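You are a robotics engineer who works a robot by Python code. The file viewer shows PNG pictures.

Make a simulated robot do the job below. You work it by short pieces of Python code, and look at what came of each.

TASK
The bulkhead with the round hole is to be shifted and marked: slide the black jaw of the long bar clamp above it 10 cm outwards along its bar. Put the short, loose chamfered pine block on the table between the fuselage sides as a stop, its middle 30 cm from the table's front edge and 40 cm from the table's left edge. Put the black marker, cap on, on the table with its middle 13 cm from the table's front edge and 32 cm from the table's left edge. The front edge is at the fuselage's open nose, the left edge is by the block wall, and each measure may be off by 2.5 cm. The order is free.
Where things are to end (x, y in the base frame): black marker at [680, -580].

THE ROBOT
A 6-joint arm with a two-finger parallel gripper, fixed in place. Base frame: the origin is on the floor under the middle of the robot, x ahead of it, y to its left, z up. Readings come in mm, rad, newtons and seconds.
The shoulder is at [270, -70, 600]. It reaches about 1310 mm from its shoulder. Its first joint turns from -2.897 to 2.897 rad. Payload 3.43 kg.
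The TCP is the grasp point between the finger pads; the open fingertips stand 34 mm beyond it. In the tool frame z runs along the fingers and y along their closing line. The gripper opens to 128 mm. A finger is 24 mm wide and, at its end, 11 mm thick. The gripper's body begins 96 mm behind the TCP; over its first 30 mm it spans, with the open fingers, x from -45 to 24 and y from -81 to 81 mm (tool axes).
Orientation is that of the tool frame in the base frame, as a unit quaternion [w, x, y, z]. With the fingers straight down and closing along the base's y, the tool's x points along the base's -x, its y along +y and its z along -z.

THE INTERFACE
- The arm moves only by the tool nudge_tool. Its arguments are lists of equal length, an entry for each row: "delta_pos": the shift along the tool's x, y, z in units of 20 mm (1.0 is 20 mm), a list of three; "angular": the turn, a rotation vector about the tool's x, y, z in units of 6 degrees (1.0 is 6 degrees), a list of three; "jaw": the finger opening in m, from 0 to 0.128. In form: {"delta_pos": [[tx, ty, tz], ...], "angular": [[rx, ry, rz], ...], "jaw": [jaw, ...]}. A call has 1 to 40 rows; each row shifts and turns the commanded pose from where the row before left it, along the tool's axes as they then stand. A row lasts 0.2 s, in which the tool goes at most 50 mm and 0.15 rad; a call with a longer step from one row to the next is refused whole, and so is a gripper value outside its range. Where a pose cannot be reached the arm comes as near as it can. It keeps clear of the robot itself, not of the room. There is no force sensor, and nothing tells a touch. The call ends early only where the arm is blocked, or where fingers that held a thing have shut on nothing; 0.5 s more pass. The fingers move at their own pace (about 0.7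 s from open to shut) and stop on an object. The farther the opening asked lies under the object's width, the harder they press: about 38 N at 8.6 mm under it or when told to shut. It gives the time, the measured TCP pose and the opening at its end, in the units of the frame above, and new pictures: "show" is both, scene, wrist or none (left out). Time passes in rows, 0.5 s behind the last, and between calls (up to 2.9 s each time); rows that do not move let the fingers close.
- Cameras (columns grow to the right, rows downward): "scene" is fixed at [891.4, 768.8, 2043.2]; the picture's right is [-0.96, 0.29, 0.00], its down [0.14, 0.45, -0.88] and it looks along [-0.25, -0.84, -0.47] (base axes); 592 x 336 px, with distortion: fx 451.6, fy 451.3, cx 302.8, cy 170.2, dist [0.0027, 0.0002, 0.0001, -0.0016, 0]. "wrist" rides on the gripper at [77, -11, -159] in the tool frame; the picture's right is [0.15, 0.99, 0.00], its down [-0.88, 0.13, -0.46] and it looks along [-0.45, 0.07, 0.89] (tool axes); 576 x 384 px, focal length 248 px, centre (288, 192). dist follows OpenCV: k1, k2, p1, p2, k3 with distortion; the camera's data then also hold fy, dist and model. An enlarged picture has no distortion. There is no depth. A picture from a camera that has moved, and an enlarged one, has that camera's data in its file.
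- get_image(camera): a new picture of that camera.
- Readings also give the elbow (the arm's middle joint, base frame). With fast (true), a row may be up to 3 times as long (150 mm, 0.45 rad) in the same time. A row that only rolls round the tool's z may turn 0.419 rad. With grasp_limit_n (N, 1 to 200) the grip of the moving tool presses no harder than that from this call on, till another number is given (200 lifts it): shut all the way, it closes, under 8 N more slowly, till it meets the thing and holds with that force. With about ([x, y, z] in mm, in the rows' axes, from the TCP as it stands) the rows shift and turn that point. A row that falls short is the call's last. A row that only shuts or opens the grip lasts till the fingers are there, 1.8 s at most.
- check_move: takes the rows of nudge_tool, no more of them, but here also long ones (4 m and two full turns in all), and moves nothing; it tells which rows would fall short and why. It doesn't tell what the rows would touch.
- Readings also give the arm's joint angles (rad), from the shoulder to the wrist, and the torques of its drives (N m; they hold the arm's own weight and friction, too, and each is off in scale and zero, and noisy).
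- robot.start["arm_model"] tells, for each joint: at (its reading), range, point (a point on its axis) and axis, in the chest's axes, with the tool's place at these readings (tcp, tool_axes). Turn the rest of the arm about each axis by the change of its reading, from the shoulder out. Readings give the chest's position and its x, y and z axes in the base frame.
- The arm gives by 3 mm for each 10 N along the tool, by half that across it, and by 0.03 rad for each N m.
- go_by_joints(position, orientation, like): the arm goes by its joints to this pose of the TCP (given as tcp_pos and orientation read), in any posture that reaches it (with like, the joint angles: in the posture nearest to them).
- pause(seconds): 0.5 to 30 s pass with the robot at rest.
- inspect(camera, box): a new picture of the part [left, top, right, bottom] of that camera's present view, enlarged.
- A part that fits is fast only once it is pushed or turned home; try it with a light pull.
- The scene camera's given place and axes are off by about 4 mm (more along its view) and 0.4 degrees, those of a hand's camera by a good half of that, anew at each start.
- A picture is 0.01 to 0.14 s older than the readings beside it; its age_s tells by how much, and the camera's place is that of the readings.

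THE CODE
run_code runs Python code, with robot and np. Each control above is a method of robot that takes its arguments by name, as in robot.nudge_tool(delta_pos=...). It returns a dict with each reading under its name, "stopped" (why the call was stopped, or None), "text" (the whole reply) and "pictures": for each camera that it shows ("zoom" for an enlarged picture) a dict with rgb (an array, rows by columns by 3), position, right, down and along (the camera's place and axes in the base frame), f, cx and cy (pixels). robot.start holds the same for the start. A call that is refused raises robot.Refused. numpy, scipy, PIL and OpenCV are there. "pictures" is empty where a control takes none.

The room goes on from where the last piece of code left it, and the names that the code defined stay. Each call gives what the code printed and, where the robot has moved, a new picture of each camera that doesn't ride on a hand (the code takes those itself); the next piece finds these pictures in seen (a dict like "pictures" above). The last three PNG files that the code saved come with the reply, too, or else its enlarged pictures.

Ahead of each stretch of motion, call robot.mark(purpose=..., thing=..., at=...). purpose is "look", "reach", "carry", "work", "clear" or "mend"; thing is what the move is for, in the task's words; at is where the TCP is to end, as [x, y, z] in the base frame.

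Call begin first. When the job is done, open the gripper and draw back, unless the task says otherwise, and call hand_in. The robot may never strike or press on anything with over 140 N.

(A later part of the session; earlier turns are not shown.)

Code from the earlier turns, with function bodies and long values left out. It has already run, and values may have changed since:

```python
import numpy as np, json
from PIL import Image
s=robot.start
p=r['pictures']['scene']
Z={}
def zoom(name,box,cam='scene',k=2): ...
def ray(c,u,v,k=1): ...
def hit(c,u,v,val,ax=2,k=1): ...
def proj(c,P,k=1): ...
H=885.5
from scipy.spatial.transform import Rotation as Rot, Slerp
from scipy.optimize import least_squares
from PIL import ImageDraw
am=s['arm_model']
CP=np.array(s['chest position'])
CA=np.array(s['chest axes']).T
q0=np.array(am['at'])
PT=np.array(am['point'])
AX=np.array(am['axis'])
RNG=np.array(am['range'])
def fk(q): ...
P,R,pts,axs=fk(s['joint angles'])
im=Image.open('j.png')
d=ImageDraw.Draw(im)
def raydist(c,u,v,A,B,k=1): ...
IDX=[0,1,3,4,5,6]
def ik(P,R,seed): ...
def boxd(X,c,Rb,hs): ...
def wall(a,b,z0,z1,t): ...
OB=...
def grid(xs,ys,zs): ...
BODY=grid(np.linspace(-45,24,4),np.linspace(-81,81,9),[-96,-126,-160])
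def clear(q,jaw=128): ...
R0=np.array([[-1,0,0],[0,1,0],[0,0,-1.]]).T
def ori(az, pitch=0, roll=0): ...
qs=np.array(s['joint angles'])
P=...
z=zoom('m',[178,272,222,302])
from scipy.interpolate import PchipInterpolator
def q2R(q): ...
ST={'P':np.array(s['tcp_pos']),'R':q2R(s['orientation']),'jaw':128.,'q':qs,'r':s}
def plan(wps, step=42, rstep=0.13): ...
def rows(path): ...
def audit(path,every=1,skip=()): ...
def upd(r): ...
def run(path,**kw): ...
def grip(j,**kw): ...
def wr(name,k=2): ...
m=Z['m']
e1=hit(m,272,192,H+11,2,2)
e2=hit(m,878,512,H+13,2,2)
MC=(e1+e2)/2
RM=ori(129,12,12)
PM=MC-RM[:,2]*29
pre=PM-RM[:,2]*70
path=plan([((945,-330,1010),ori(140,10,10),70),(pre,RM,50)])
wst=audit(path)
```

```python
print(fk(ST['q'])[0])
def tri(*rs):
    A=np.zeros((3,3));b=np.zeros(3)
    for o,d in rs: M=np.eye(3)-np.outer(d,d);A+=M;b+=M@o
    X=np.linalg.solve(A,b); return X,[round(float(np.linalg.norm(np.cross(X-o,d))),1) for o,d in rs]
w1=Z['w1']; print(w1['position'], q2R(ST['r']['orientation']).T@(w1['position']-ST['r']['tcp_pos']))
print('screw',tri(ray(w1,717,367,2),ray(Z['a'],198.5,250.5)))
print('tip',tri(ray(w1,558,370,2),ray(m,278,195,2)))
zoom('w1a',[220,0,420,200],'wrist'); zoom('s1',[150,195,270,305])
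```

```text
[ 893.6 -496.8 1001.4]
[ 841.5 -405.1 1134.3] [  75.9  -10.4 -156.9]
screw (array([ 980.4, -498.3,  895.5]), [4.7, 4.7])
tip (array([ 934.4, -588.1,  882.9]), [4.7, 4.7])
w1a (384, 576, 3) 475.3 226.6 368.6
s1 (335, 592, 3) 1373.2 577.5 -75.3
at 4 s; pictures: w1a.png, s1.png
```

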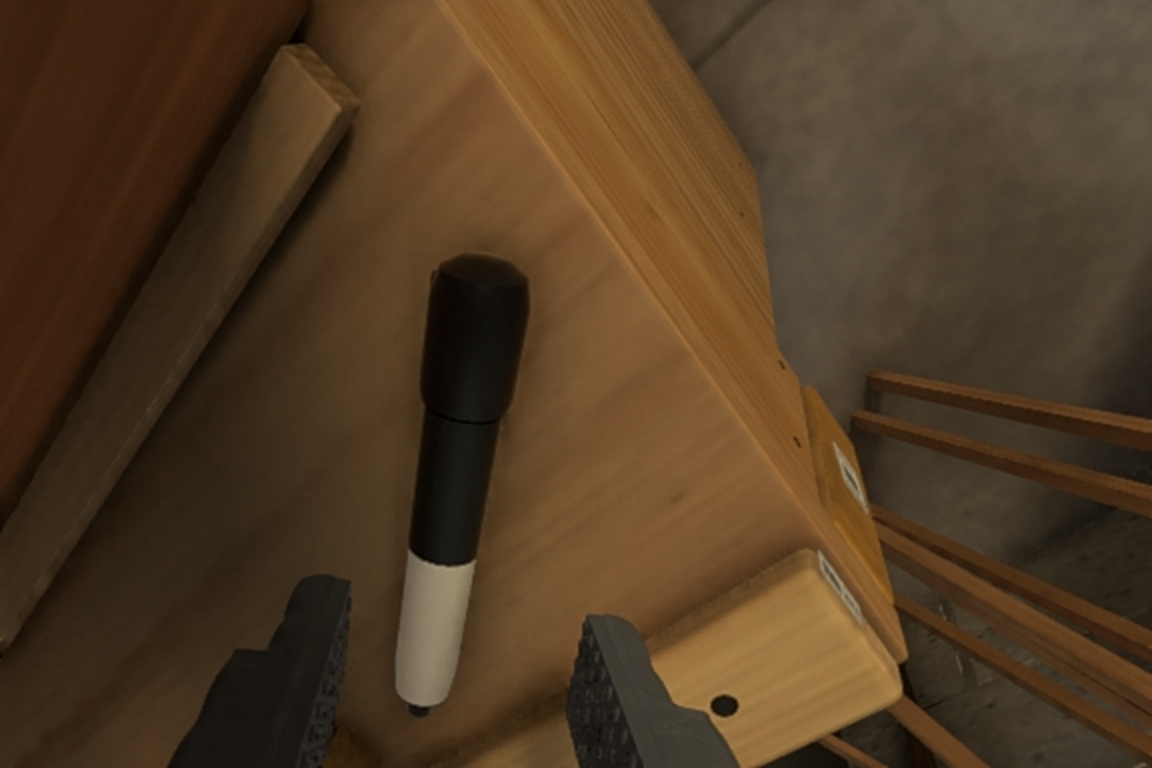

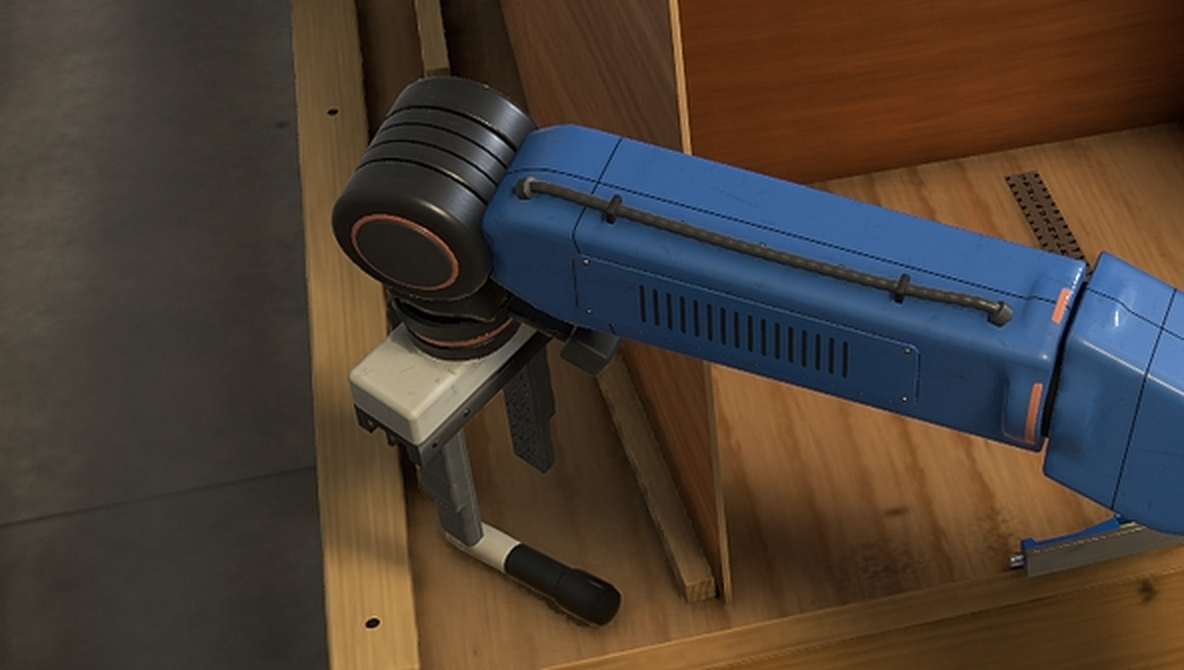

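```python
a=Z['w1a']; s1=Z['s1']
def meas(): return np.array(ST['r']['tcp_pos']),q2R(ST['r']['orientation'])
Pm,Rm=meas()
def overlay(name,X,k=2,out=None,col='red'):
    im=Image.open(name+'.png').convert('RGB'); d=ImageDraw.Draw(im)
    for q in X:
        u,v=proj(Z[name],q,k); d.ellipse([u-2,v-2,u+2,v+2],fill=col)
    im.save((out or name+'_o')+'.png')
tips=Pm+grid([-12,12],[-35.4,-24.4,24.4,35.4],[34])@Rm.T
zoom('s2',[175,250,225,290]); overlay('s2',tips); overlay('w1a',tips)
for HH in (875,880,885,890):
    print(HH,'edge',hit(a,438,0,HH,2,2),hit(a,600,228,HH,2,2),hit(a,800,520,HH,2,2),hit(a,900,664,HH,2,2),'marker',hit(a,419,712,HH+11,2,2),hit(a,482,266,HH+13,2,2), 'stick',hit(a,357,103,HH,2,2))
```

```text
s2 (335, 592, 3) 3775.4 1153.7 -666.6
875 edge [ 795.4 -451.   875. ] [ 854.7 -451.1  875. ] [ 947.2 -452.8  875. ] [1002.7 -453.5  875. ] marker [ 930.  -582.2  886. ] [ 842.2 -475.3  888. ] stick [ 796.1 -478.9  875. ]
880 edge [ 796.3 -450.1  880. ] [ 854.4 -450.2  880. ] [ 945.1 -451.9  880. ] [ 999.5 -452.5  880. ] marker [ 928.2 -578.6  891. ] [ 842.2 -473.9  893. ] stick [ 797.  -477.5  880. ]
885 edge [ 797.2 -449.2  885. ] [ 854.2 -449.3  885. ] [ 943.1 -450.9  885. ] [ 996.4 -451.6  885. ] marker [ 926.4 -575.1  896. ] [ 842.1 -472.5  898. ] stick [ 797.8 -476.1  885. ]
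890 edge [ 798.1 -448.4  890. ] [ 853.9 -448.4  890. ] [ 941. -450.  890.] [ 993.3 -450.7  890. ] marker [ 924.7 -571.5  901. ] [ 842.1 -471.   903. ] stick [ 798.7 -474.6  890. ]
at 4 s; pictures: s2.png, s2_o.png, w1a_o.png
```

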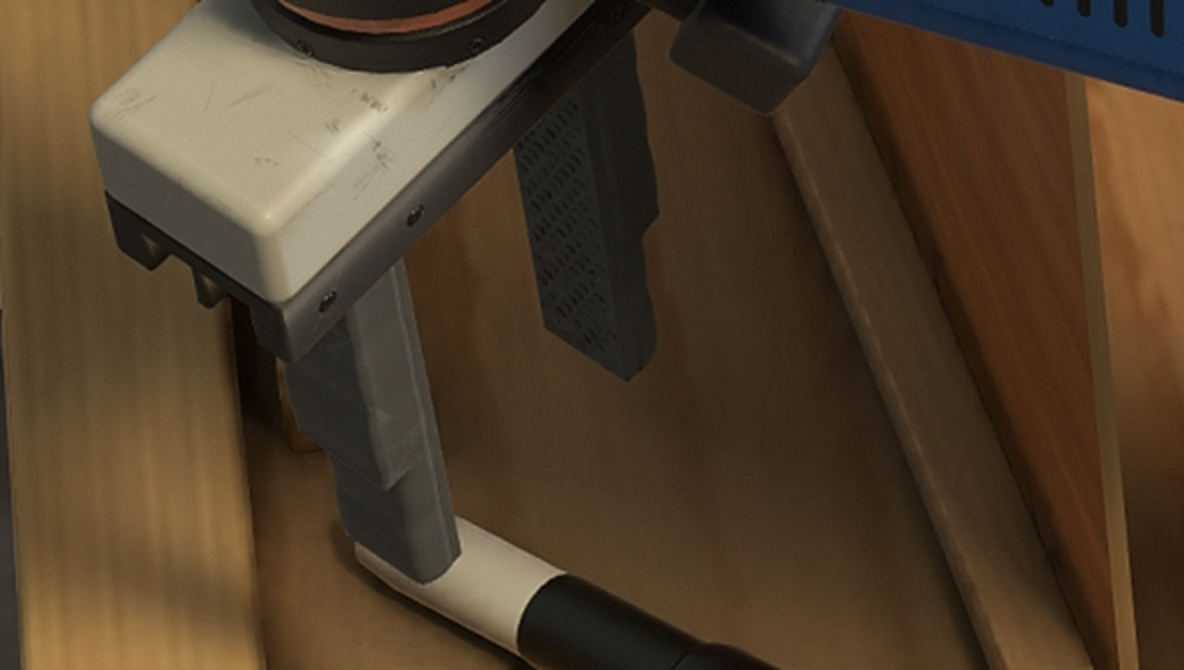

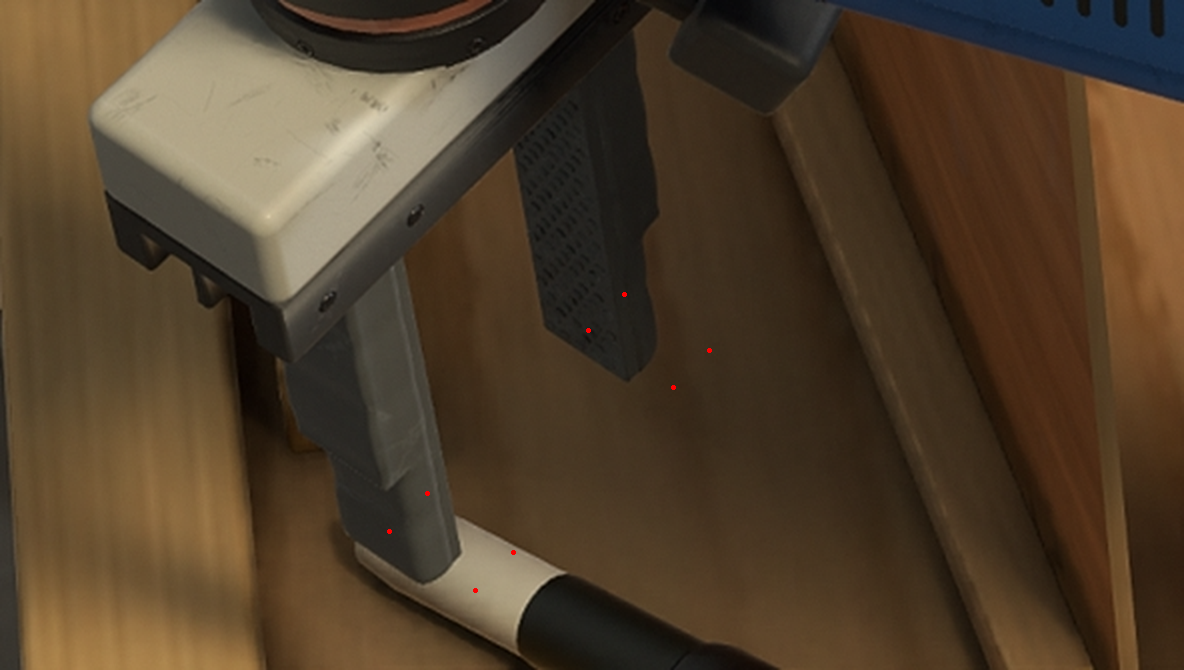

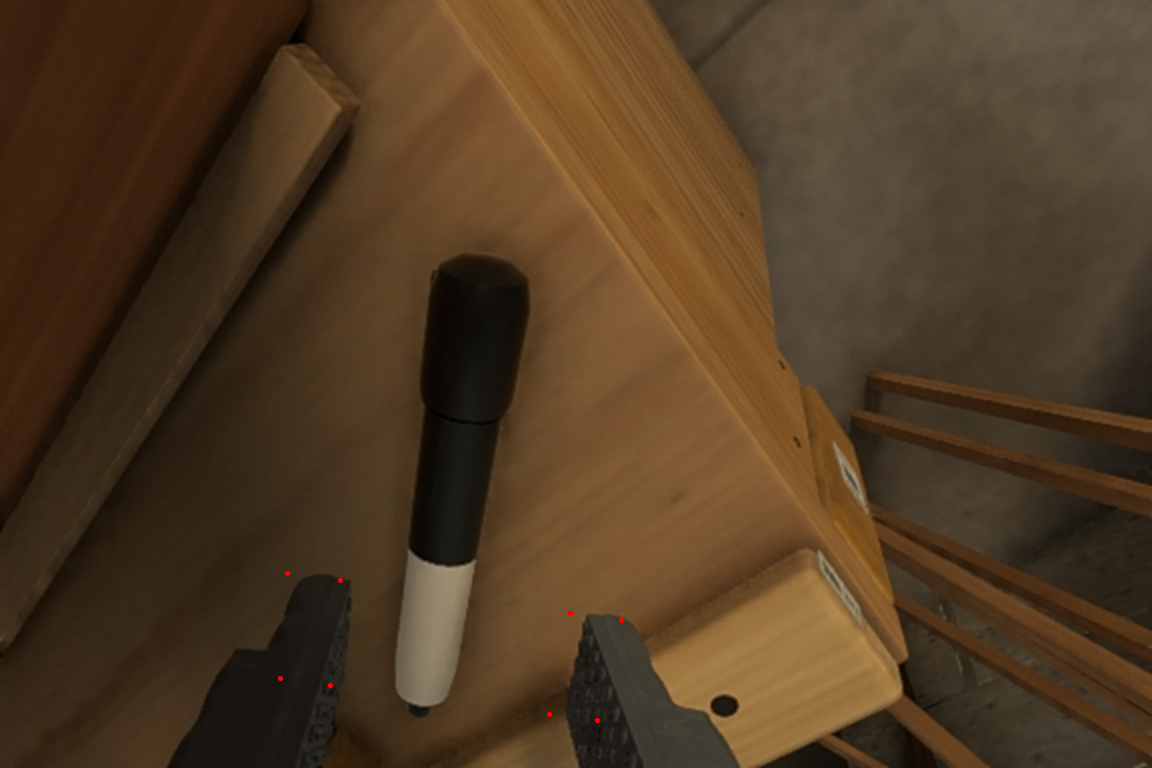

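```python
s2=Z['s2']
T=lambda x,y,z=34: Pm+Rm@np.array([x,y,z])
obs=[(T(12,-24.4),(629,382)),(T(-12,-24.4),(545,326)),(T(12,24.4),(463,553))]
da=np.mean([ray(s2,*uv,2)[1] for X,uv in obs],0); db=np.mean([(X-s2['position'])/np.linalg.norm(X-s2['position']) for X,uv in obs],0)
SC=Rot.from_rotvec(np.cross(da,db)).as_matrix(); print(np.degrees(np.cross(da,db))*10)
def fixs(c):
    c=dict(c)
    for k in('right','down','along'): c[k]=SC@c[k]
    return c
obs=[(T(12,-25),(350,581)),(T(12,25),(588,615))]
for X,uv in obs:
    o,d=ray(a,*uv,2); Y=o+d*((X-o)@d); print('wrist err (tool)',Rm.T@(X-Y))
def fixw(c,R=None):
    c=dict(c); 
    ty=0.989*c['right']+0.13*c['down']+0.068*c['along']
    c['position']=c['position']-1.8*ty
    Rc=Rot.from_rotvec(np.cross(c['along'],-ty)*1.2/200).as_matrix()
    for k in('right','down','along'): c[k]=Rc@c[k]
    return c
zoom('s3',[160,285,215,316]); zoom('s4',[205,275,260,306])
```

```text
[ 0.8  2.  -2.4]
wrist err (tool) [-0.2 -2.5 -0.2]
wrist err (tool) [-0.3 -3.   0.5]
s3 (335, 592, 3) 4869.8 1536.6 -1237.0
s4 (335, 592, 3) 4869.8 1052.7 -1129.8
at 4 s; pictures: s3.png, s4.png
```

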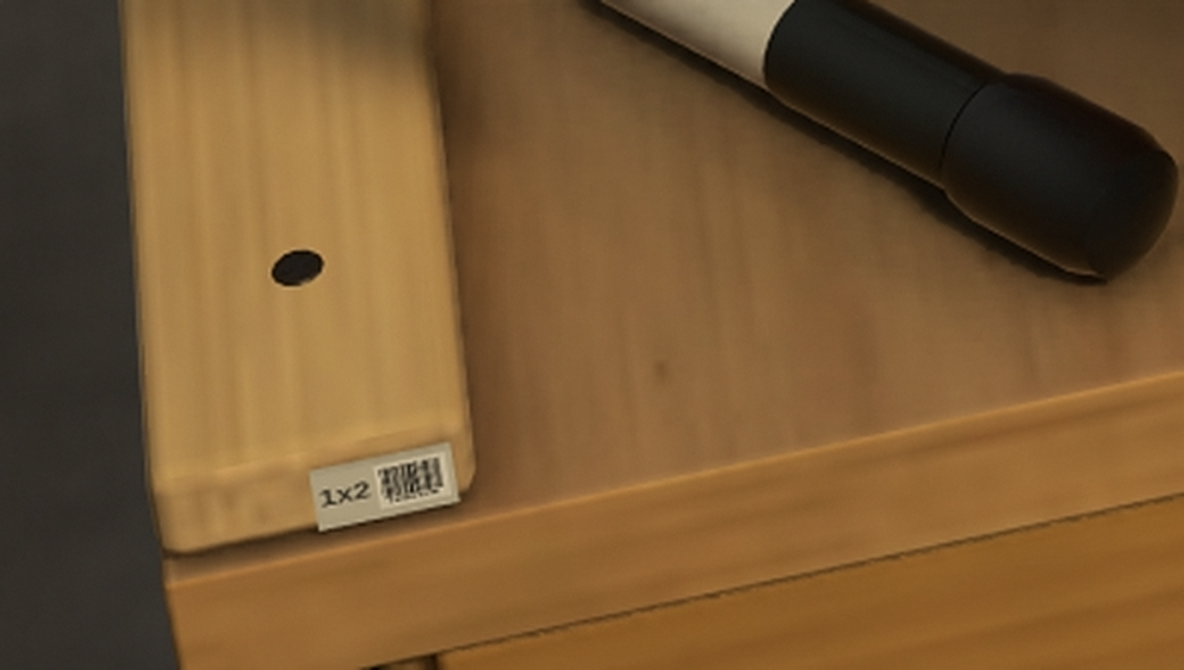

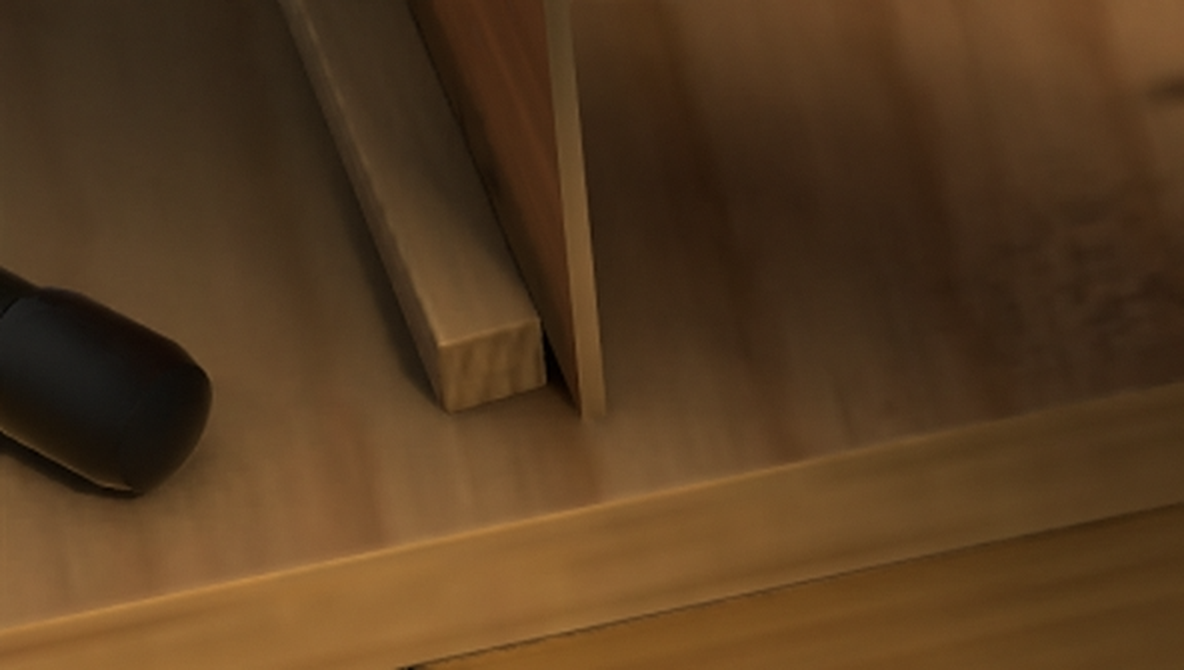

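```python
s3=fixs(Z['s3']); s4=fixs(Z['s4']); aw=fixw(a)
print('screw',tri(ray(aw,724,705,2),ray(s3,297,268,2)))
print('speck',tri(ray(aw,678,496,2),ray(s3,661,369,2)))
print('corner',tri(ray(aw,903,662,2),ray(s3,168,589,2)))
print('stick bottom',tri(ray(aw,359,102,2),ray(s4,447,412,2)))
print('stick top',tri(ray(aw,282,46,2),ray(s4,540,319,2)))
```

```text
screw (array([ 973.7, -497.7,  896.9]), [0.7, 0.7])
speck (array([ 919. , -476.5,  879.4]), [0.8, 0.8])
corner (array([ 999.3, -454.8,  875.9]), [0.3, 0.3])
stick bottom (array([ 795.6, -478.4,  882. ]), [0.6, 0.6])
stick top (array([ 779.1, -480. ,  896.4]), [0.2, 0.2])
at 4 s; pictures: none, as the robot has not moved
```

```python
H=880.
e=fixs(Z['e']); h=fixs(Z['h']); i=fixs(Z['i']); m=fixs(Z['m'])
NL=hit(s4,594,416,H,2,2); NR=hit(e,531,541,H,2,2); BR=hit(h,697,643,H,2,2)
print(NL,NR,BR,hit(h,236,490,NL[1],1,2),hit(h,851,415,NR[1],1,2),hit(h,723,191,BR[1],1,2),hit(h,121,245,BR[1]-15,1,2))
OB.update({'R':wall(NR[:2],(266,-1050),H,1372,6),'L':wall(NL[:2],(824,-1050),H,1378,6),'bulk':wall((280,-880),(810,-895),H,1378,8),
    'table':wall((585,-453),(585,-2000),0,H,828),'bar':wall((-140,-915),(825,-915),1370,1415,12),'handle':wall((92,-915),(270,-915),1272,1308,34),
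    'square':wall((462,-488),(610,-488),H,H+25,90),'rail':wall((976,-455),(976,-2000),H,H+19,42)})
e1=hit(aw,419,712,H+11,2,2); e2=hit(aw,482,266,H+13,2,2); MC=(e1+e2)/2; print(MC,(hit(m,272,192,H+11,2,2)+hit(m,878,512,H+13,2,2))/2)
ST['P'],ST['R']=meas()
RM=ori(128.5,10,9); PM=MC-RM[:,2]*30; print(PM, np.degrees(np.arcsin(RM[:,1]@(e2-e1)/np.linalg.norm(e2-e1))))
path=plan([(PM-RM[:,2]*28,RM,42),(PM,RM,38)],step=22)
wst=audit(path,skip=[('fing','table')]); print(clear(ik(PM,RM,ST['q'])[0],37)[:2])
if wst>8:
    run(path); wr('w2'); zoom('s5',[165,255,245,312])
```

```text
[ 772.7 -472.3  880. ] [ 319.7 -470.   880. ] [ 286. -879.  880.] [ 772.8 -472.3 1355.7] [ 320.7 -470.  1348.2] [ 274.  -879.  1368.1] [ 809.4 -894.  1372. ]
[ 882.7 -528.7  892. ] [ 885.  -528.2  892. ]
[ 883.1 -521.8  921.2] -0.8179473700160507
0 [ 892.2 -501.8  990.7] [0.52, 0.37, 1.06, -0.26, 1.59, 0.33] 0.0 [(38.4, 'body', 'L'), (41.1, 'fore', 'L')]
1 [ 888.  -506.5  977.4] [0.54, 0.36, 1.1, -0.24, 1.56, 0.33] 0.0 [(32.4, 'fore', 'L'), (33.1, 'body', 'L')]
2 [ 884.4 -511.9  960.3] [0.55, 0.36, 1.14, -0.22, 1.53, 0.33] 0.0 [(22.5, 'fore', 'L'), (24.8, 'cam', 'L')]
3 [ 883.3 -516.8  942.6] [0.56, 0.36, 1.17, -0.2, 1.5, 0.33] 0.0 [(15.4, 'fore', 'L'), (19.2, 'cam', 'L')]
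4 [ 883.1 -520.2  928.4] [0.57, 0.36, 1.2, -0.2, 1.47, 0.33] 0.0 [(12.8, 'fore', 'L'), (16.8, 'cam', 'L')]
5 [ 883.1 -521.8  921.2] [0.57, 0.36, 1.21, -0.2, 1.46, 0.33] 0.0 [(11.6, 'fore', 'L'), (15.9, 'cam', 'L')]
worst 11.6
[(1.4, 'fing', 'table'), (11.6, 'fore', 'L')]
t 5.7 stopped None tcp [885.9, -519.2, 920.2] cmd [ 883.1 -521.8  921.2] rot err [ 0.  -0.2  0.1] open 38.8 q [0.564, 0.354, 0.0, 1.215, -0.208, 1.454, 0.335] tq [3.1, -36.17, 2.71, -12.64, -0.1, 0.29, -0.85]
s5 (335, 592, 3) 2649.4 868.4 -497.2
at 6 s; pictures: scene, w2.png, s5.png
```

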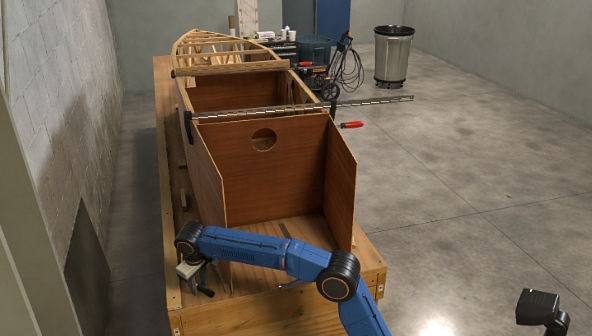

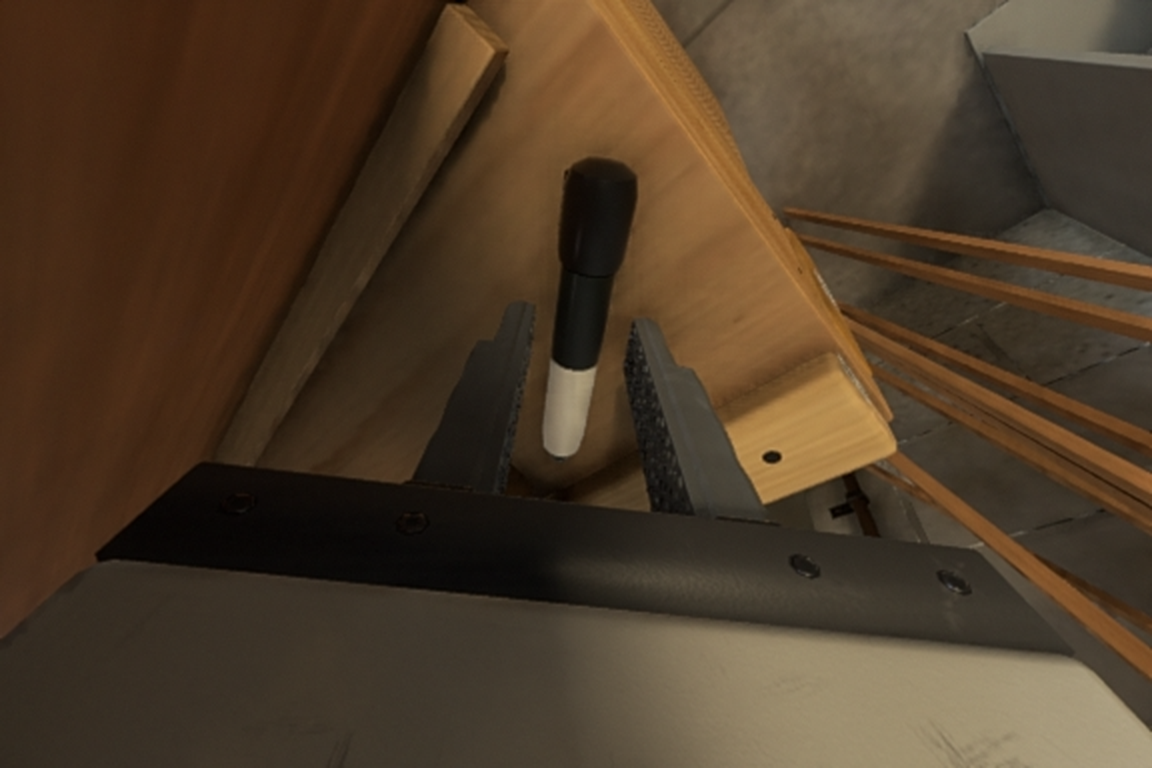

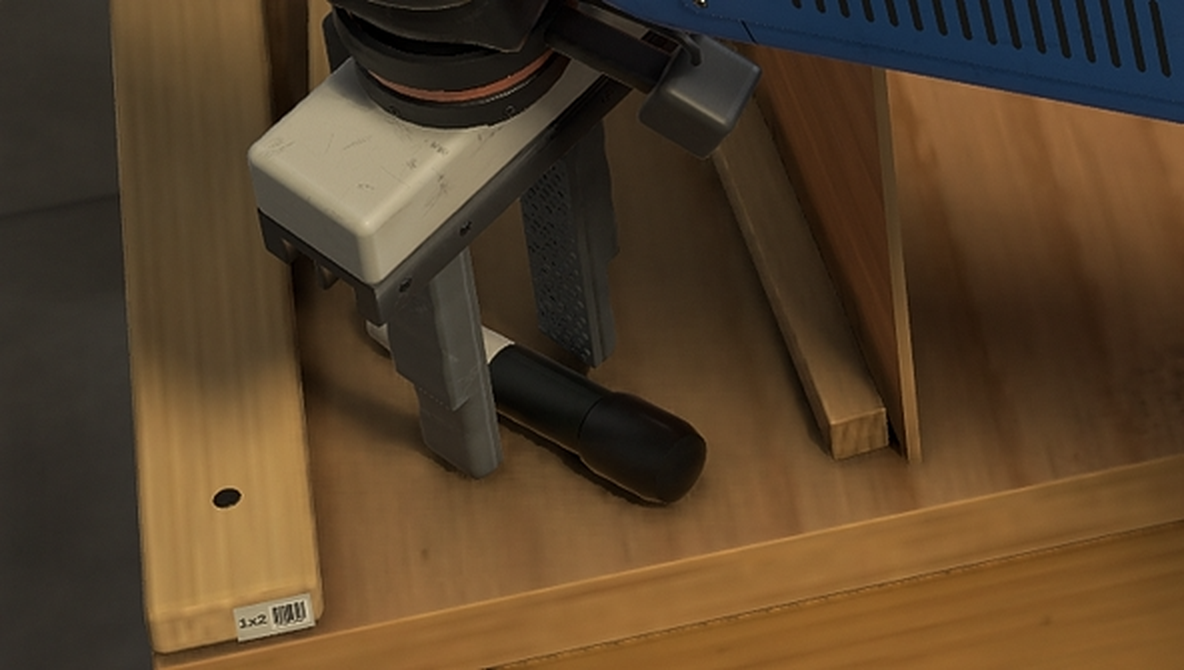

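```python
r=grip(0,grasp_limit_n=25)
RP=ori(145,10,9); PP=np.array([680,-580,H+12.5])-RP[:,2]*30
path=plan([((885,-500,965),ori(129,10,11),0),((850,-390,995),ori(135,10,10),0),((770,-345,1000),ori(140,10,9),0),((690,-400,995),RP,0),((675,-520,972),RP,0),(PP+[0,0,14],RP,0)],step=40)
path+=[(PP+[0,0,6],RP,0),(PP,RP,0)]
audit(path,skip=[('fing','table')]); print(robot.check_move(**rows(path))['text'])
wr('w3'); zoom('s5',[165,255,245,312])
```

```text
t 7.0 stopped None tcp [883.7, -519.9, 919.7] cmd [ 883.1 -521.8  921.2] rot err [-0.3 -0.1  0.1] open 20.1 q [0.564, 0.354, 0.0, 1.218, -0.206, 1.452, 0.337] tq [2.06, -37.41, 2.88, -15.23, 0.5, -0.36, -0.69]
0 [ 884.3 -517.1  935.8] [0.56, 0.36, 1.18, -0.21, 1.49, 0.33] 0.0 [(17.5, 'fore', 'L'), (20.9, 'cam', 'L')]
1 [ 885.  -502.5  962.8] [0.53, 0.36, 1.13, -0.24, 1.55, 0.33] 0.0 [(31.8, 'body', 'L'), (33.2, 'fore', 'L')]
2 [ 880.2 -468.4  979.1] [0.5, 0.31, 1.16, -0.23, 1.56, 0.33] 0.0 [(30.0, 'body', 'L'), (56.3, 'fore', 'L')]
3 [ 869.8 -432.4  987.9] [0.46, 0.26, 1.22, -0.23, 1.56, 0.34] 0.0 [(33.2, 'body', 'L'), (75.1, 'flange', 'L')]
4 [ 854.7 -397.5  993.9] [0.43, 0.2, 1.28, -0.23, 1.55, 0.35] 0.0 [(46.7, 'body', 'L'), (88.6, 'flange', 'L')]
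5 [ 828.8 -369.6  997.5] [0.41, 0.13, 1.37, -0.22, 1.53, 0.33] 0.0 [(48.4, 'body', 'L'), (95.8, 'fing', 'L')]
6 [ 795.3 -350.8  999.5] [0.4, 0.06, 1.45, -0.21, 1.51, 0.31] 0.0 [(55.4, 'body', 'L'), (100.1, 'fing', 'L')]
7 [ 757.8 -346.7  999.9] [0.43, -0.01, 1.52, -0.19, 1.49, 0.25] 0.0 [(66.5, 'body', 'L'), (102.7, 'fing', 'L')]
8 [ 723.2 -363.3  998.5] [0.49, -0.05, 1.57, -0.18, 1.47, 0.16] 0.0 [(76.0, 'body', 'L'), (95.6, 'fing', 'L')]
9 [ 695.3 -389.6  996.1] [0.57, -0.07, 1.6, -0.17, 1.45, 0.05] 0.0 [(81.2, 'body', 'L'), (91.4, 'fing', 'L')]
10 [ 683.9 -425.8  991.8] [0.64, -0.06, 1.59, -0.15, 1.42, -0.04] 0.0 [(69.6, 'body', 'L'), (75.7, 'flange', 'L')]
11 [ 678.4 -463.5  985.7] [0.71, -0.02, 1.57, -0.14, 1.4, -0.1] 0.0 [(53.1, 'body', 'L'), (60.2, 'flange', 'L')]
12 [ 675.5 -501.   977.6] [0.76, 0.02, 1.55, -0.13, 1.38, -0.15] 0.0 [(33.2, 'body', 'L'), (49.3, 'wrist', 'L')]
13 [ 675.3 -536.9  964.1] [0.81, 0.06, 1.52, -0.12, 1.36, -0.2] 0.0 [(16.7, 'body', 'L'), (46.2, 'wrist', 'L')]
14 [ 676.9 -561.7  945.8] [0.84, 0.09, 1.52, -0.12, 1.32, -0.22] 0.0 [(17.3, 'body', 'L'), (46.7, 'wrist', 'L')]
15 [ 678.4 -573.2  935.7] [0.85, 0.11, 1.53, -0.11, 1.3, -0.23] 0.0 [(16.9, 'body', 'L'), (46.3, 'wrist', 'L')]
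16 [ 678.4 -573.2  927.7] [0.85, 0.11, 1.54, -0.11, 1.29, -0.23] 0.0 [(16.9, 'body', 'L'), (46.3, 'wrist', 'L')]
17 [ 678.4 -573.2  921.7] [0.85, 0.11, 1.55, -0.11, 1.27, -0.23] 0.0 [(16.9, 'body', 'L'), (46.3, 'wrist', 'L')]
worst 16.7
every row is in reach
s5 (335, 592, 3) 2649.4 868.4 -497.2
at 7 s; pictures: scene, w3.png, s5.png
```

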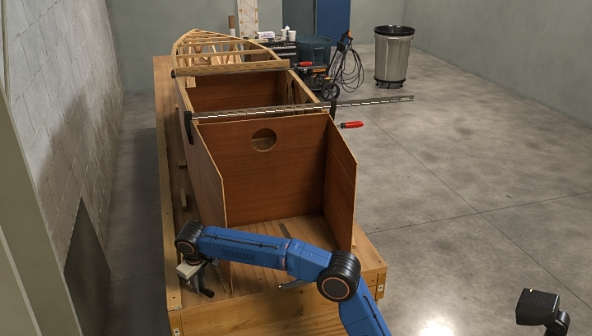

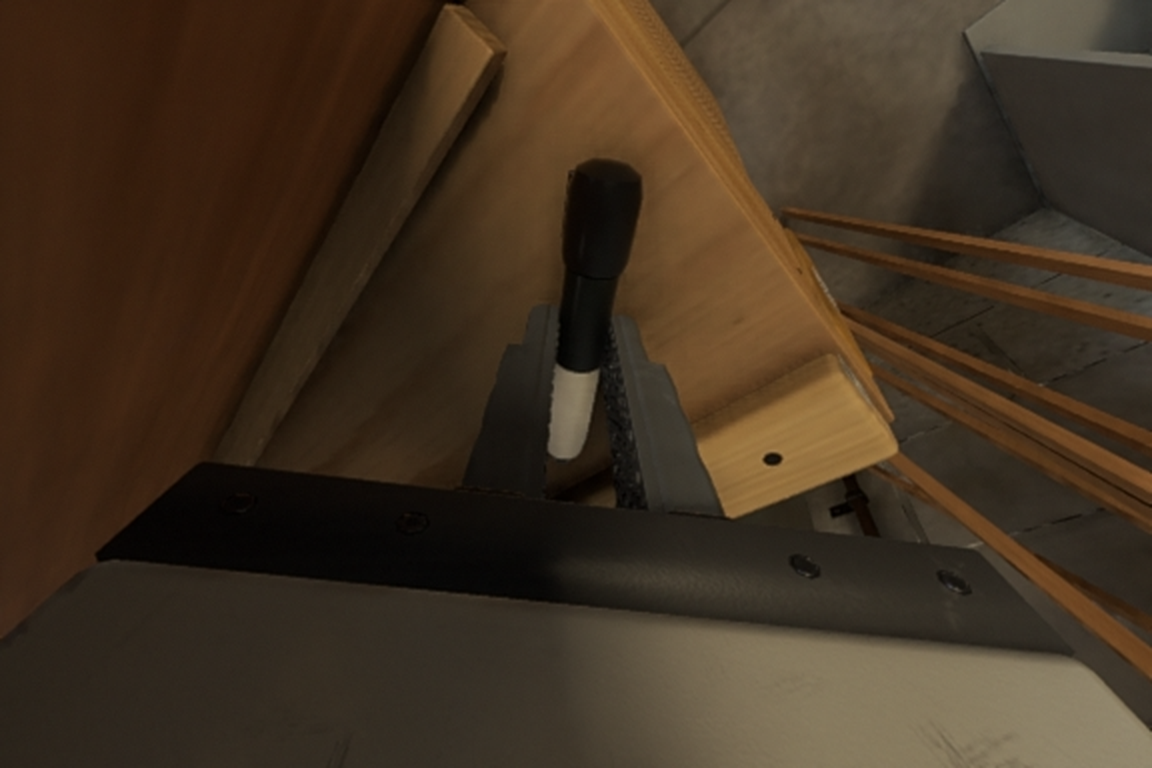

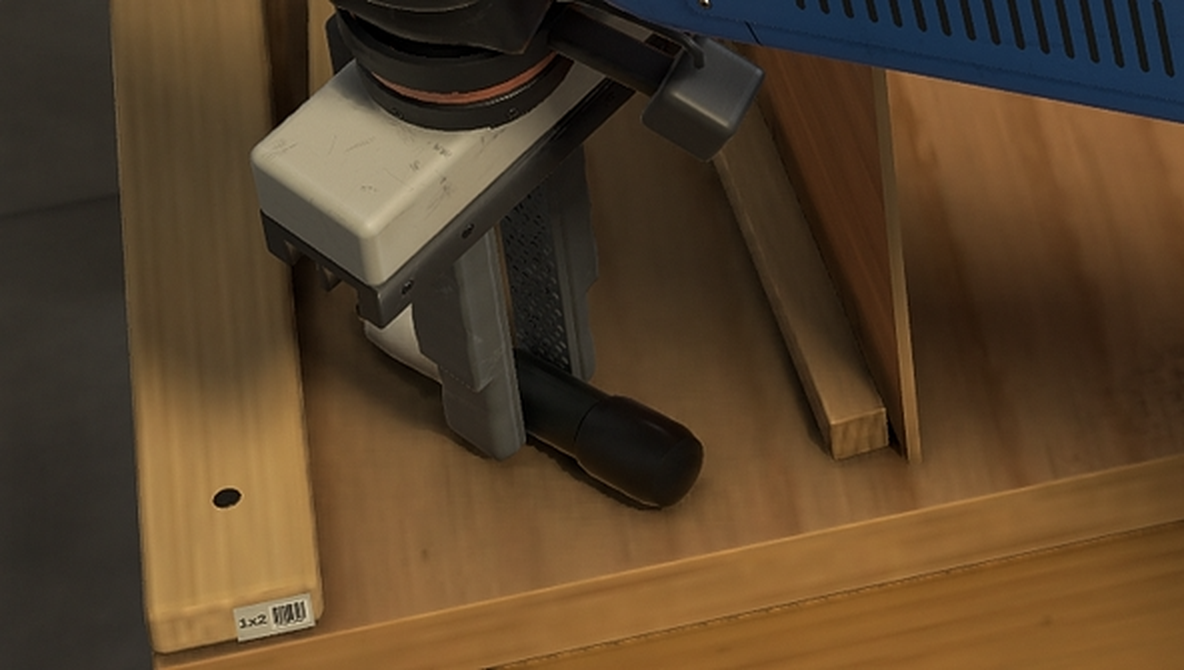

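```python
RP=ori(156,10,9); PP=np.array([679,-581,H+12.3])-RP[:,2]*30
path=plan([((886,-503,960),ori(129,10,11),0),((852,-395,985),ori(137,10,10),0),((770,-352,988),ori(146,10,9),0),((690,-410,982),RP,0),((672,-525,965),RP,0),(PP+[0,0,14],RP,0)],step=36)
path+=[(PP+[0,0,6],RP,0),(PP,RP,0)]
if audit(path,3,skip=[('fing','table')])>12:
    robot.mark(purpose='carry',thing='black marker',at=PP.tolist()); run(path); wr('w4'); zoom('s6',[205,215,325,305])
```

```text
0 [ 884.7 -517.7  934.4] [0.56, 0.36, 1.18, -0.21, 1.49, 0.33] 0.0 [(17.3, 'fore', 'L'), (20.8, 'cam', 'L')]
3 [ 872.5 -440.2  979. ] [0.47, 0.27, 1.23, -0.23, 1.54, 0.32] 0.0 [(29.0, 'body', 'L'), (72.2, 'flange', 'L')]
6 [ 808.9 -363.   987.4] [0.42, 0.08, 1.45, -0.2, 1.48, 0.24] 0.0 [(45.3, 'body', 'L'), (93.4, 'fing', 'L')]
9 [ 713.8 -379.3  985.3] [0.54, -0.07, 1.62, -0.15, 1.41, -0.06] 0.0 [(66.0, 'body', 'L'), (85.5, 'fing', 'L')]
12 [ 675.9 -473.1  974.7] [0.74, -0.03, 1.6, -0.09, 1.36, -0.33] 0.0 [(57.8, 'body', 'L'), (64.5, 'flange', 'L')]
15 [ 674.4 -563.7  943.9] [0.86, 0.08, 1.54, -0.07, 1.3, -0.44] 0.0 [(32.1, 'body', 'L'), (60.2, 'wrist', 'L')]
18 [ 676.1 -574.7  921.5] [0.87, 0.1, 1.56, -0.07, 1.25, -0.45] 0.0 [(31.4, 'body', 'L'), (59.5, 'wrist', 'L')]
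worst 17.3
t 11.1 stopped None tcp [677.6, -574.4, 918.6] cmd [ 676.1 -574.7  921.5] rot err [-0.1 -0.  -0.1] open 20.1 q [0.864, 0.094, 0.0, 1.567, -0.066, 1.25, -0.445] tq [3.34, -27.36, 2.92, -16.44, 0.07, -0.71, -0.81]
s6 (335, 592, 3) 1677.6 435.9 -166.5
at 11 s; pictures: scene, w4.png, s6.png
```

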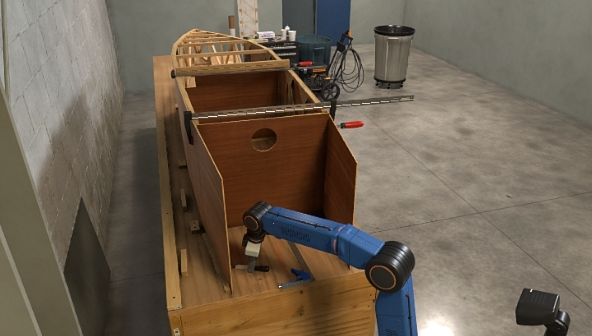

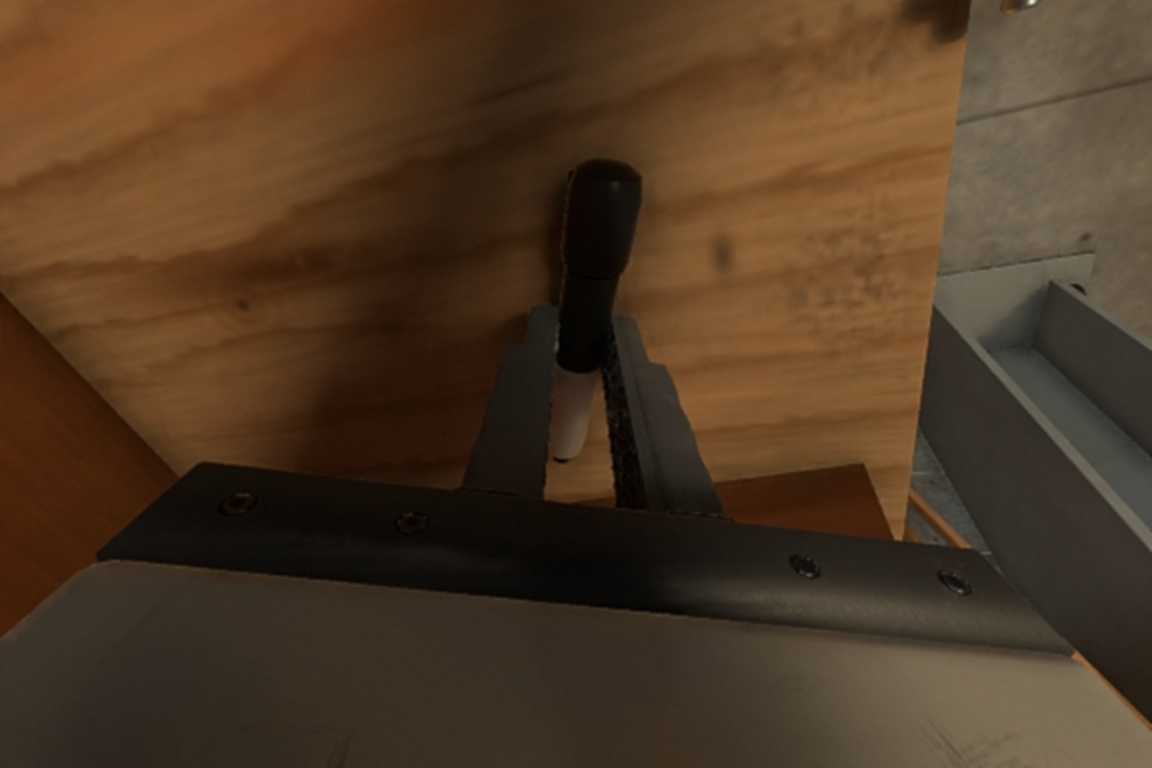

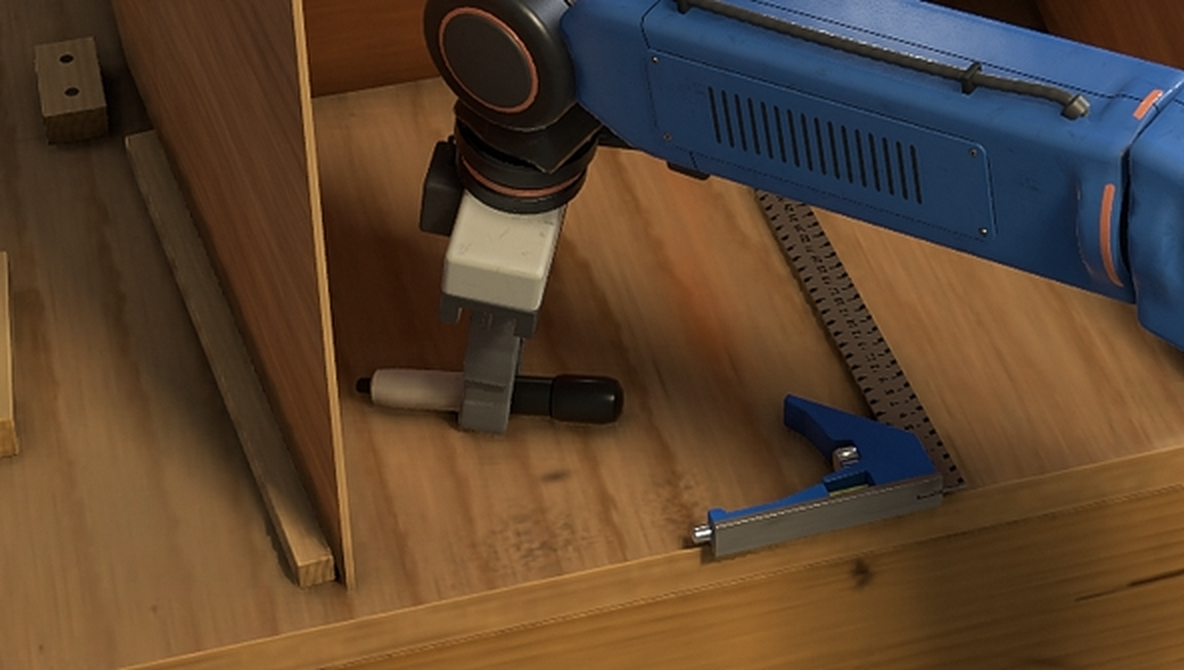

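```python
A=hit(i,603,390,H,2,2); B=hit(i,533,392,H,2,2); zc=hit(i,607,338,A[1],1,2)[2]; C=hit(i,558,146,zc,2,2)
ul=(A-C)*[1,1,0]; Lb=np.linalg.norm(ul); ul/=Lb; uw=np.array([ul[1],-ul[0],0]); BC=A-ul*Lb/2+uw*14+[0,0,12]
azb=np.degrees(np.arctan2(-uw[1],-uw[0])); print(A,C,Lb,BC,azb)
RB=ori(azb,14,0); PB=BC-RB[:,2]*28; preB=PB-RB[:,2]*80
sv=dict(ST); ST['jaw']=38
path=plan([(PP-RP[:,2]*50,RP,40),((560,-440,1010),ori(158,11,7),70),((400,-345,1015),ori(162,12,4),95),((290,-345,1015),ori(164,14,2),110),((228,-440,1010),RB,112),(preB,RB,112)],step=44)
wst=audit(path,2,skip=[('fing','table')]); cm=robot.check_move(**rows(path))['text']; print(cm); ST.update(sv)
if wst>15 and 'every row' in cm:
    robot.mark(purpose='clear',thing='black marker',at=(PP-RP[:,2]*50).tolist()); grip(38)
    robot.mark(purpose='reach',thing='chamfered pine block',at=PB.tolist()); run(path); wr('w5'); zoom('s6',[205,215,325,305])
```

```text
[ 246.7 -587.3  880. ] [ 230.8 -651.9  893.5] 66.47736224652924 [ 252.4 -622.9  892. ] 166.1911253447925
0 [ 675.6 -572.7  938.3] [0.87, 0.1, 1.53, -0.07, 1.29, -0.45] 0.0 [(31.7, 'body', 'L'), (59.9, 'wrist', 'L')]
2 [ 649.5 -533.8  989.9] [0.86, 0.02, 1.52, -0.05, 1.38, -0.47] 0.0 [(59.6, 'body', 'L'), (62.3, 'fing', 'square')]
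4 [ 594.3 -471.7 1005.9] [0.88, -0.12, 1.63, -0.03, 1.41, -0.5] 0.0 [(60.6, 'fing', 'square'), (136.2, 'body', 'L')]
6 [ 531.1 -415.7 1011.7] [0.93, -0.26, 1.74, 0.01, 1.44, -0.57] 0.0 [(75.4, 'fing', 'square'), (100.3, 'cam', 'R')]
8 [ 463.4 -364.9 1014.2] [1.04, -0.39, 1.82, 0.06, 1.5, -0.7] 0.0 [(85.3, 'fing', 'square'), (89.4, 'body', 'R')]
10 [ 382.5 -345.  1015. ] [1.31, -0.47, 1.87, 0.15, 1.57, -0.99] 0.0 [(62.7, 'body', 'R'), (70.0, 'fing', 'R')]
12 [ 297.7 -345.  1015. ] [1.68, -0.48, 1.87, 0.23, 1.66, -1.37] 0.0 [(49.4, 'body', 'R'), (58.4, 'fing', 'R')]
14 [ 239.  -398.6 1012.3] [1.85, -0.35, 1.81, 0.25, 1.68, -1.57] 0.0 [(73.3, 'body', 'R'), (73.5, 'fing', 'R')]
16 [ 227.5 -481.5 1007.3] [1.82, -0.21, 1.7, 0.24, 1.65, -1.56] 0.0 [(63.8, 'body', 'R'), (68.0, 'fing', 'R')]
18 [ 227.1 -566.  1001. ] [1.78, -0.07, 1.59, 0.24, 1.61, -1.53] 0.0 [(48.2, 'body', 'R'), (50.8, 'fing', 'R')]
20 [ 227.  -616.7  996.8] [1.76, 0.02, 1.5, 0.24, 1.61, -1.51] 0.0 [(43.6, 'body', 'R'), (46.2, 'fing', 'R')]
worst 31.7
every row is in reach
t 11.9 stopped None tcp [676.9, -572.7, 919.5] cmd [ 676.1 -574.7  921.5] rot err [-0.2  0.1 -0.1] open 37.6 q [0.866, 0.094, 0.0, 1.566, -0.066, 1.255, -0.449] tq [1.56, -23.99, 2.26, -14.73, 0.59, -0.59, -0.73]
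t 16.6 stopped None tcp [230.6, -613.0, 995.2] cmd [ 227.  -616.7  996.8] rot err [ 0.  -0.   0.1] open 111.8 q [1.758, 0.01, 0.0, 1.511, 0.246, 1.602, -1.506] tq [3.66, -24.28, 2.59, -15.67, 0.69, -0.35, -0.71]
s6 (335, 592, 3) 1677.6 435.9 -166.5
at 17 s; pictures: scene, w5.png, s6.png
```

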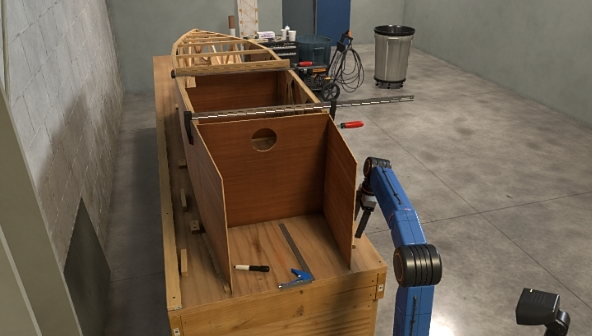

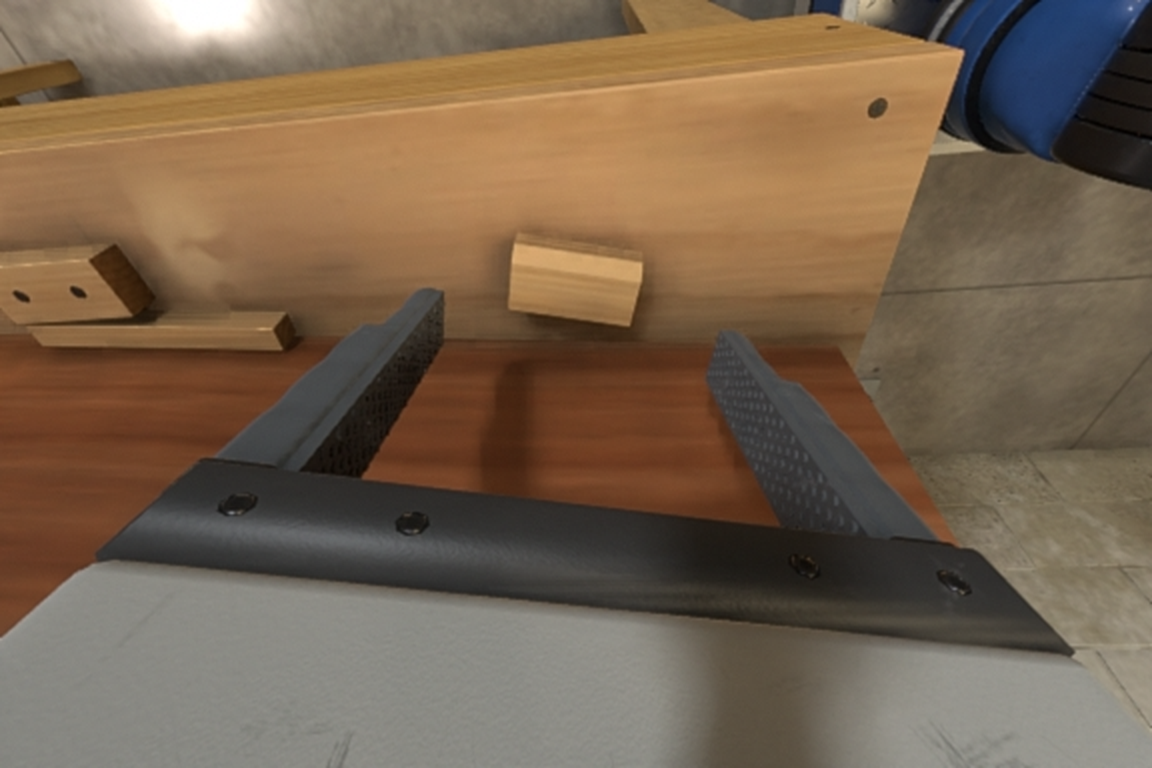

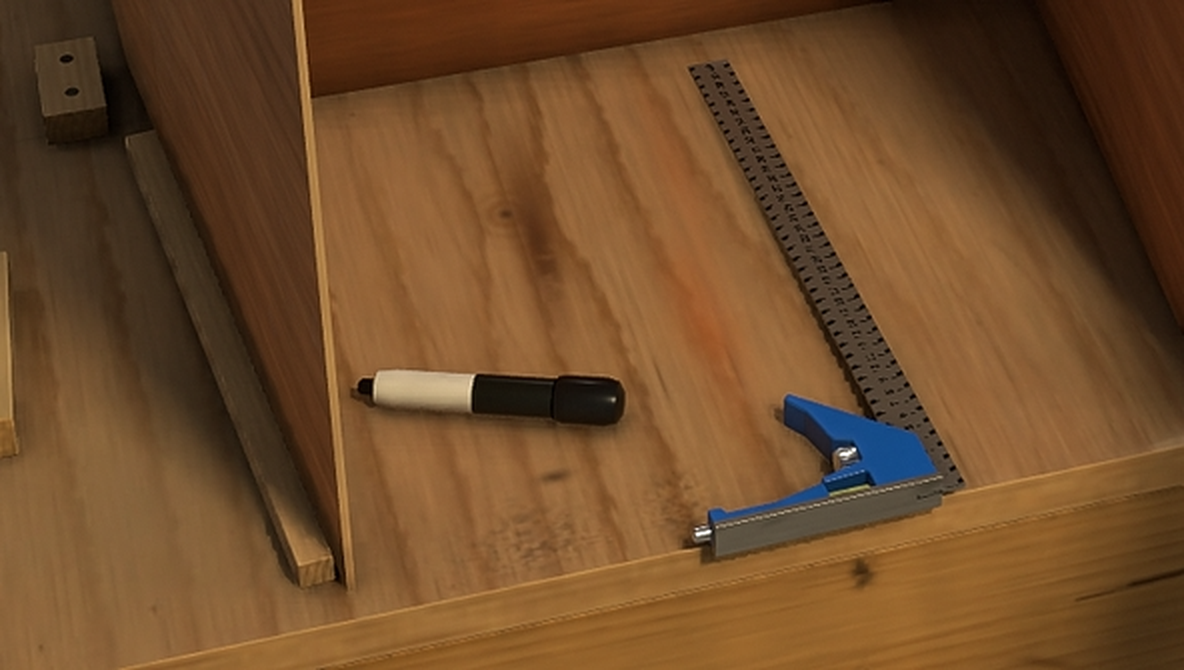

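```python
s6=fixs(Z['s6']); print('marker',(hit(s6,358,386,H+11,2,2)+hit(s6,624,401,H+13,2,2))/2)
w5=fixw(Z['w5'])
print('corner',hit(w5,963,51,H,2,2),hit(e,973,488,H,2,2),'screw',tri(ray(w5,878,107,2),ray(e,886,440,2)))
print('bottom',hit(w5,517,233,H,2,2),hit(w5,641,251,H,2,2))
print('top',[hit(w5,*q,H+23,2,2) for q in[(511,265),(640,284),(630,326),(508,309)]])
print('wall',[hit(w5,*q,H,2,2) for q in[(838,347),(500,342),(0,334)]])
zoom('w5a',[235,100,345,180],'wrist')
```

```text
marker [ 682.4 -579.7  892. ]
corner [ 165.  -455.1  880. ] [ 169.8 -452.4  880. ] screw (array([ 184.6, -483.4,  878.8]), [1.6, 1.6])
bottom [ 226.8 -653.1  880. ] [ 242.5 -587.9  880. ]
top [array([ 233.4, -654.3,  903. ]), array([ 249.4, -589.8,  903. ]), array([ 275. , -595.8,  903. ]), array([ 259. , -660.9,  903. ])]
wall [array([ 315.7, -469.5,  880. ]), array([ 296.7, -676.8,  880. ]), array([  266.3, -1004. ,   880. ])]
w5a (384, 576, 3) 1188.2 278.4 441.6
at 17 s; pictures: w5a.png
```

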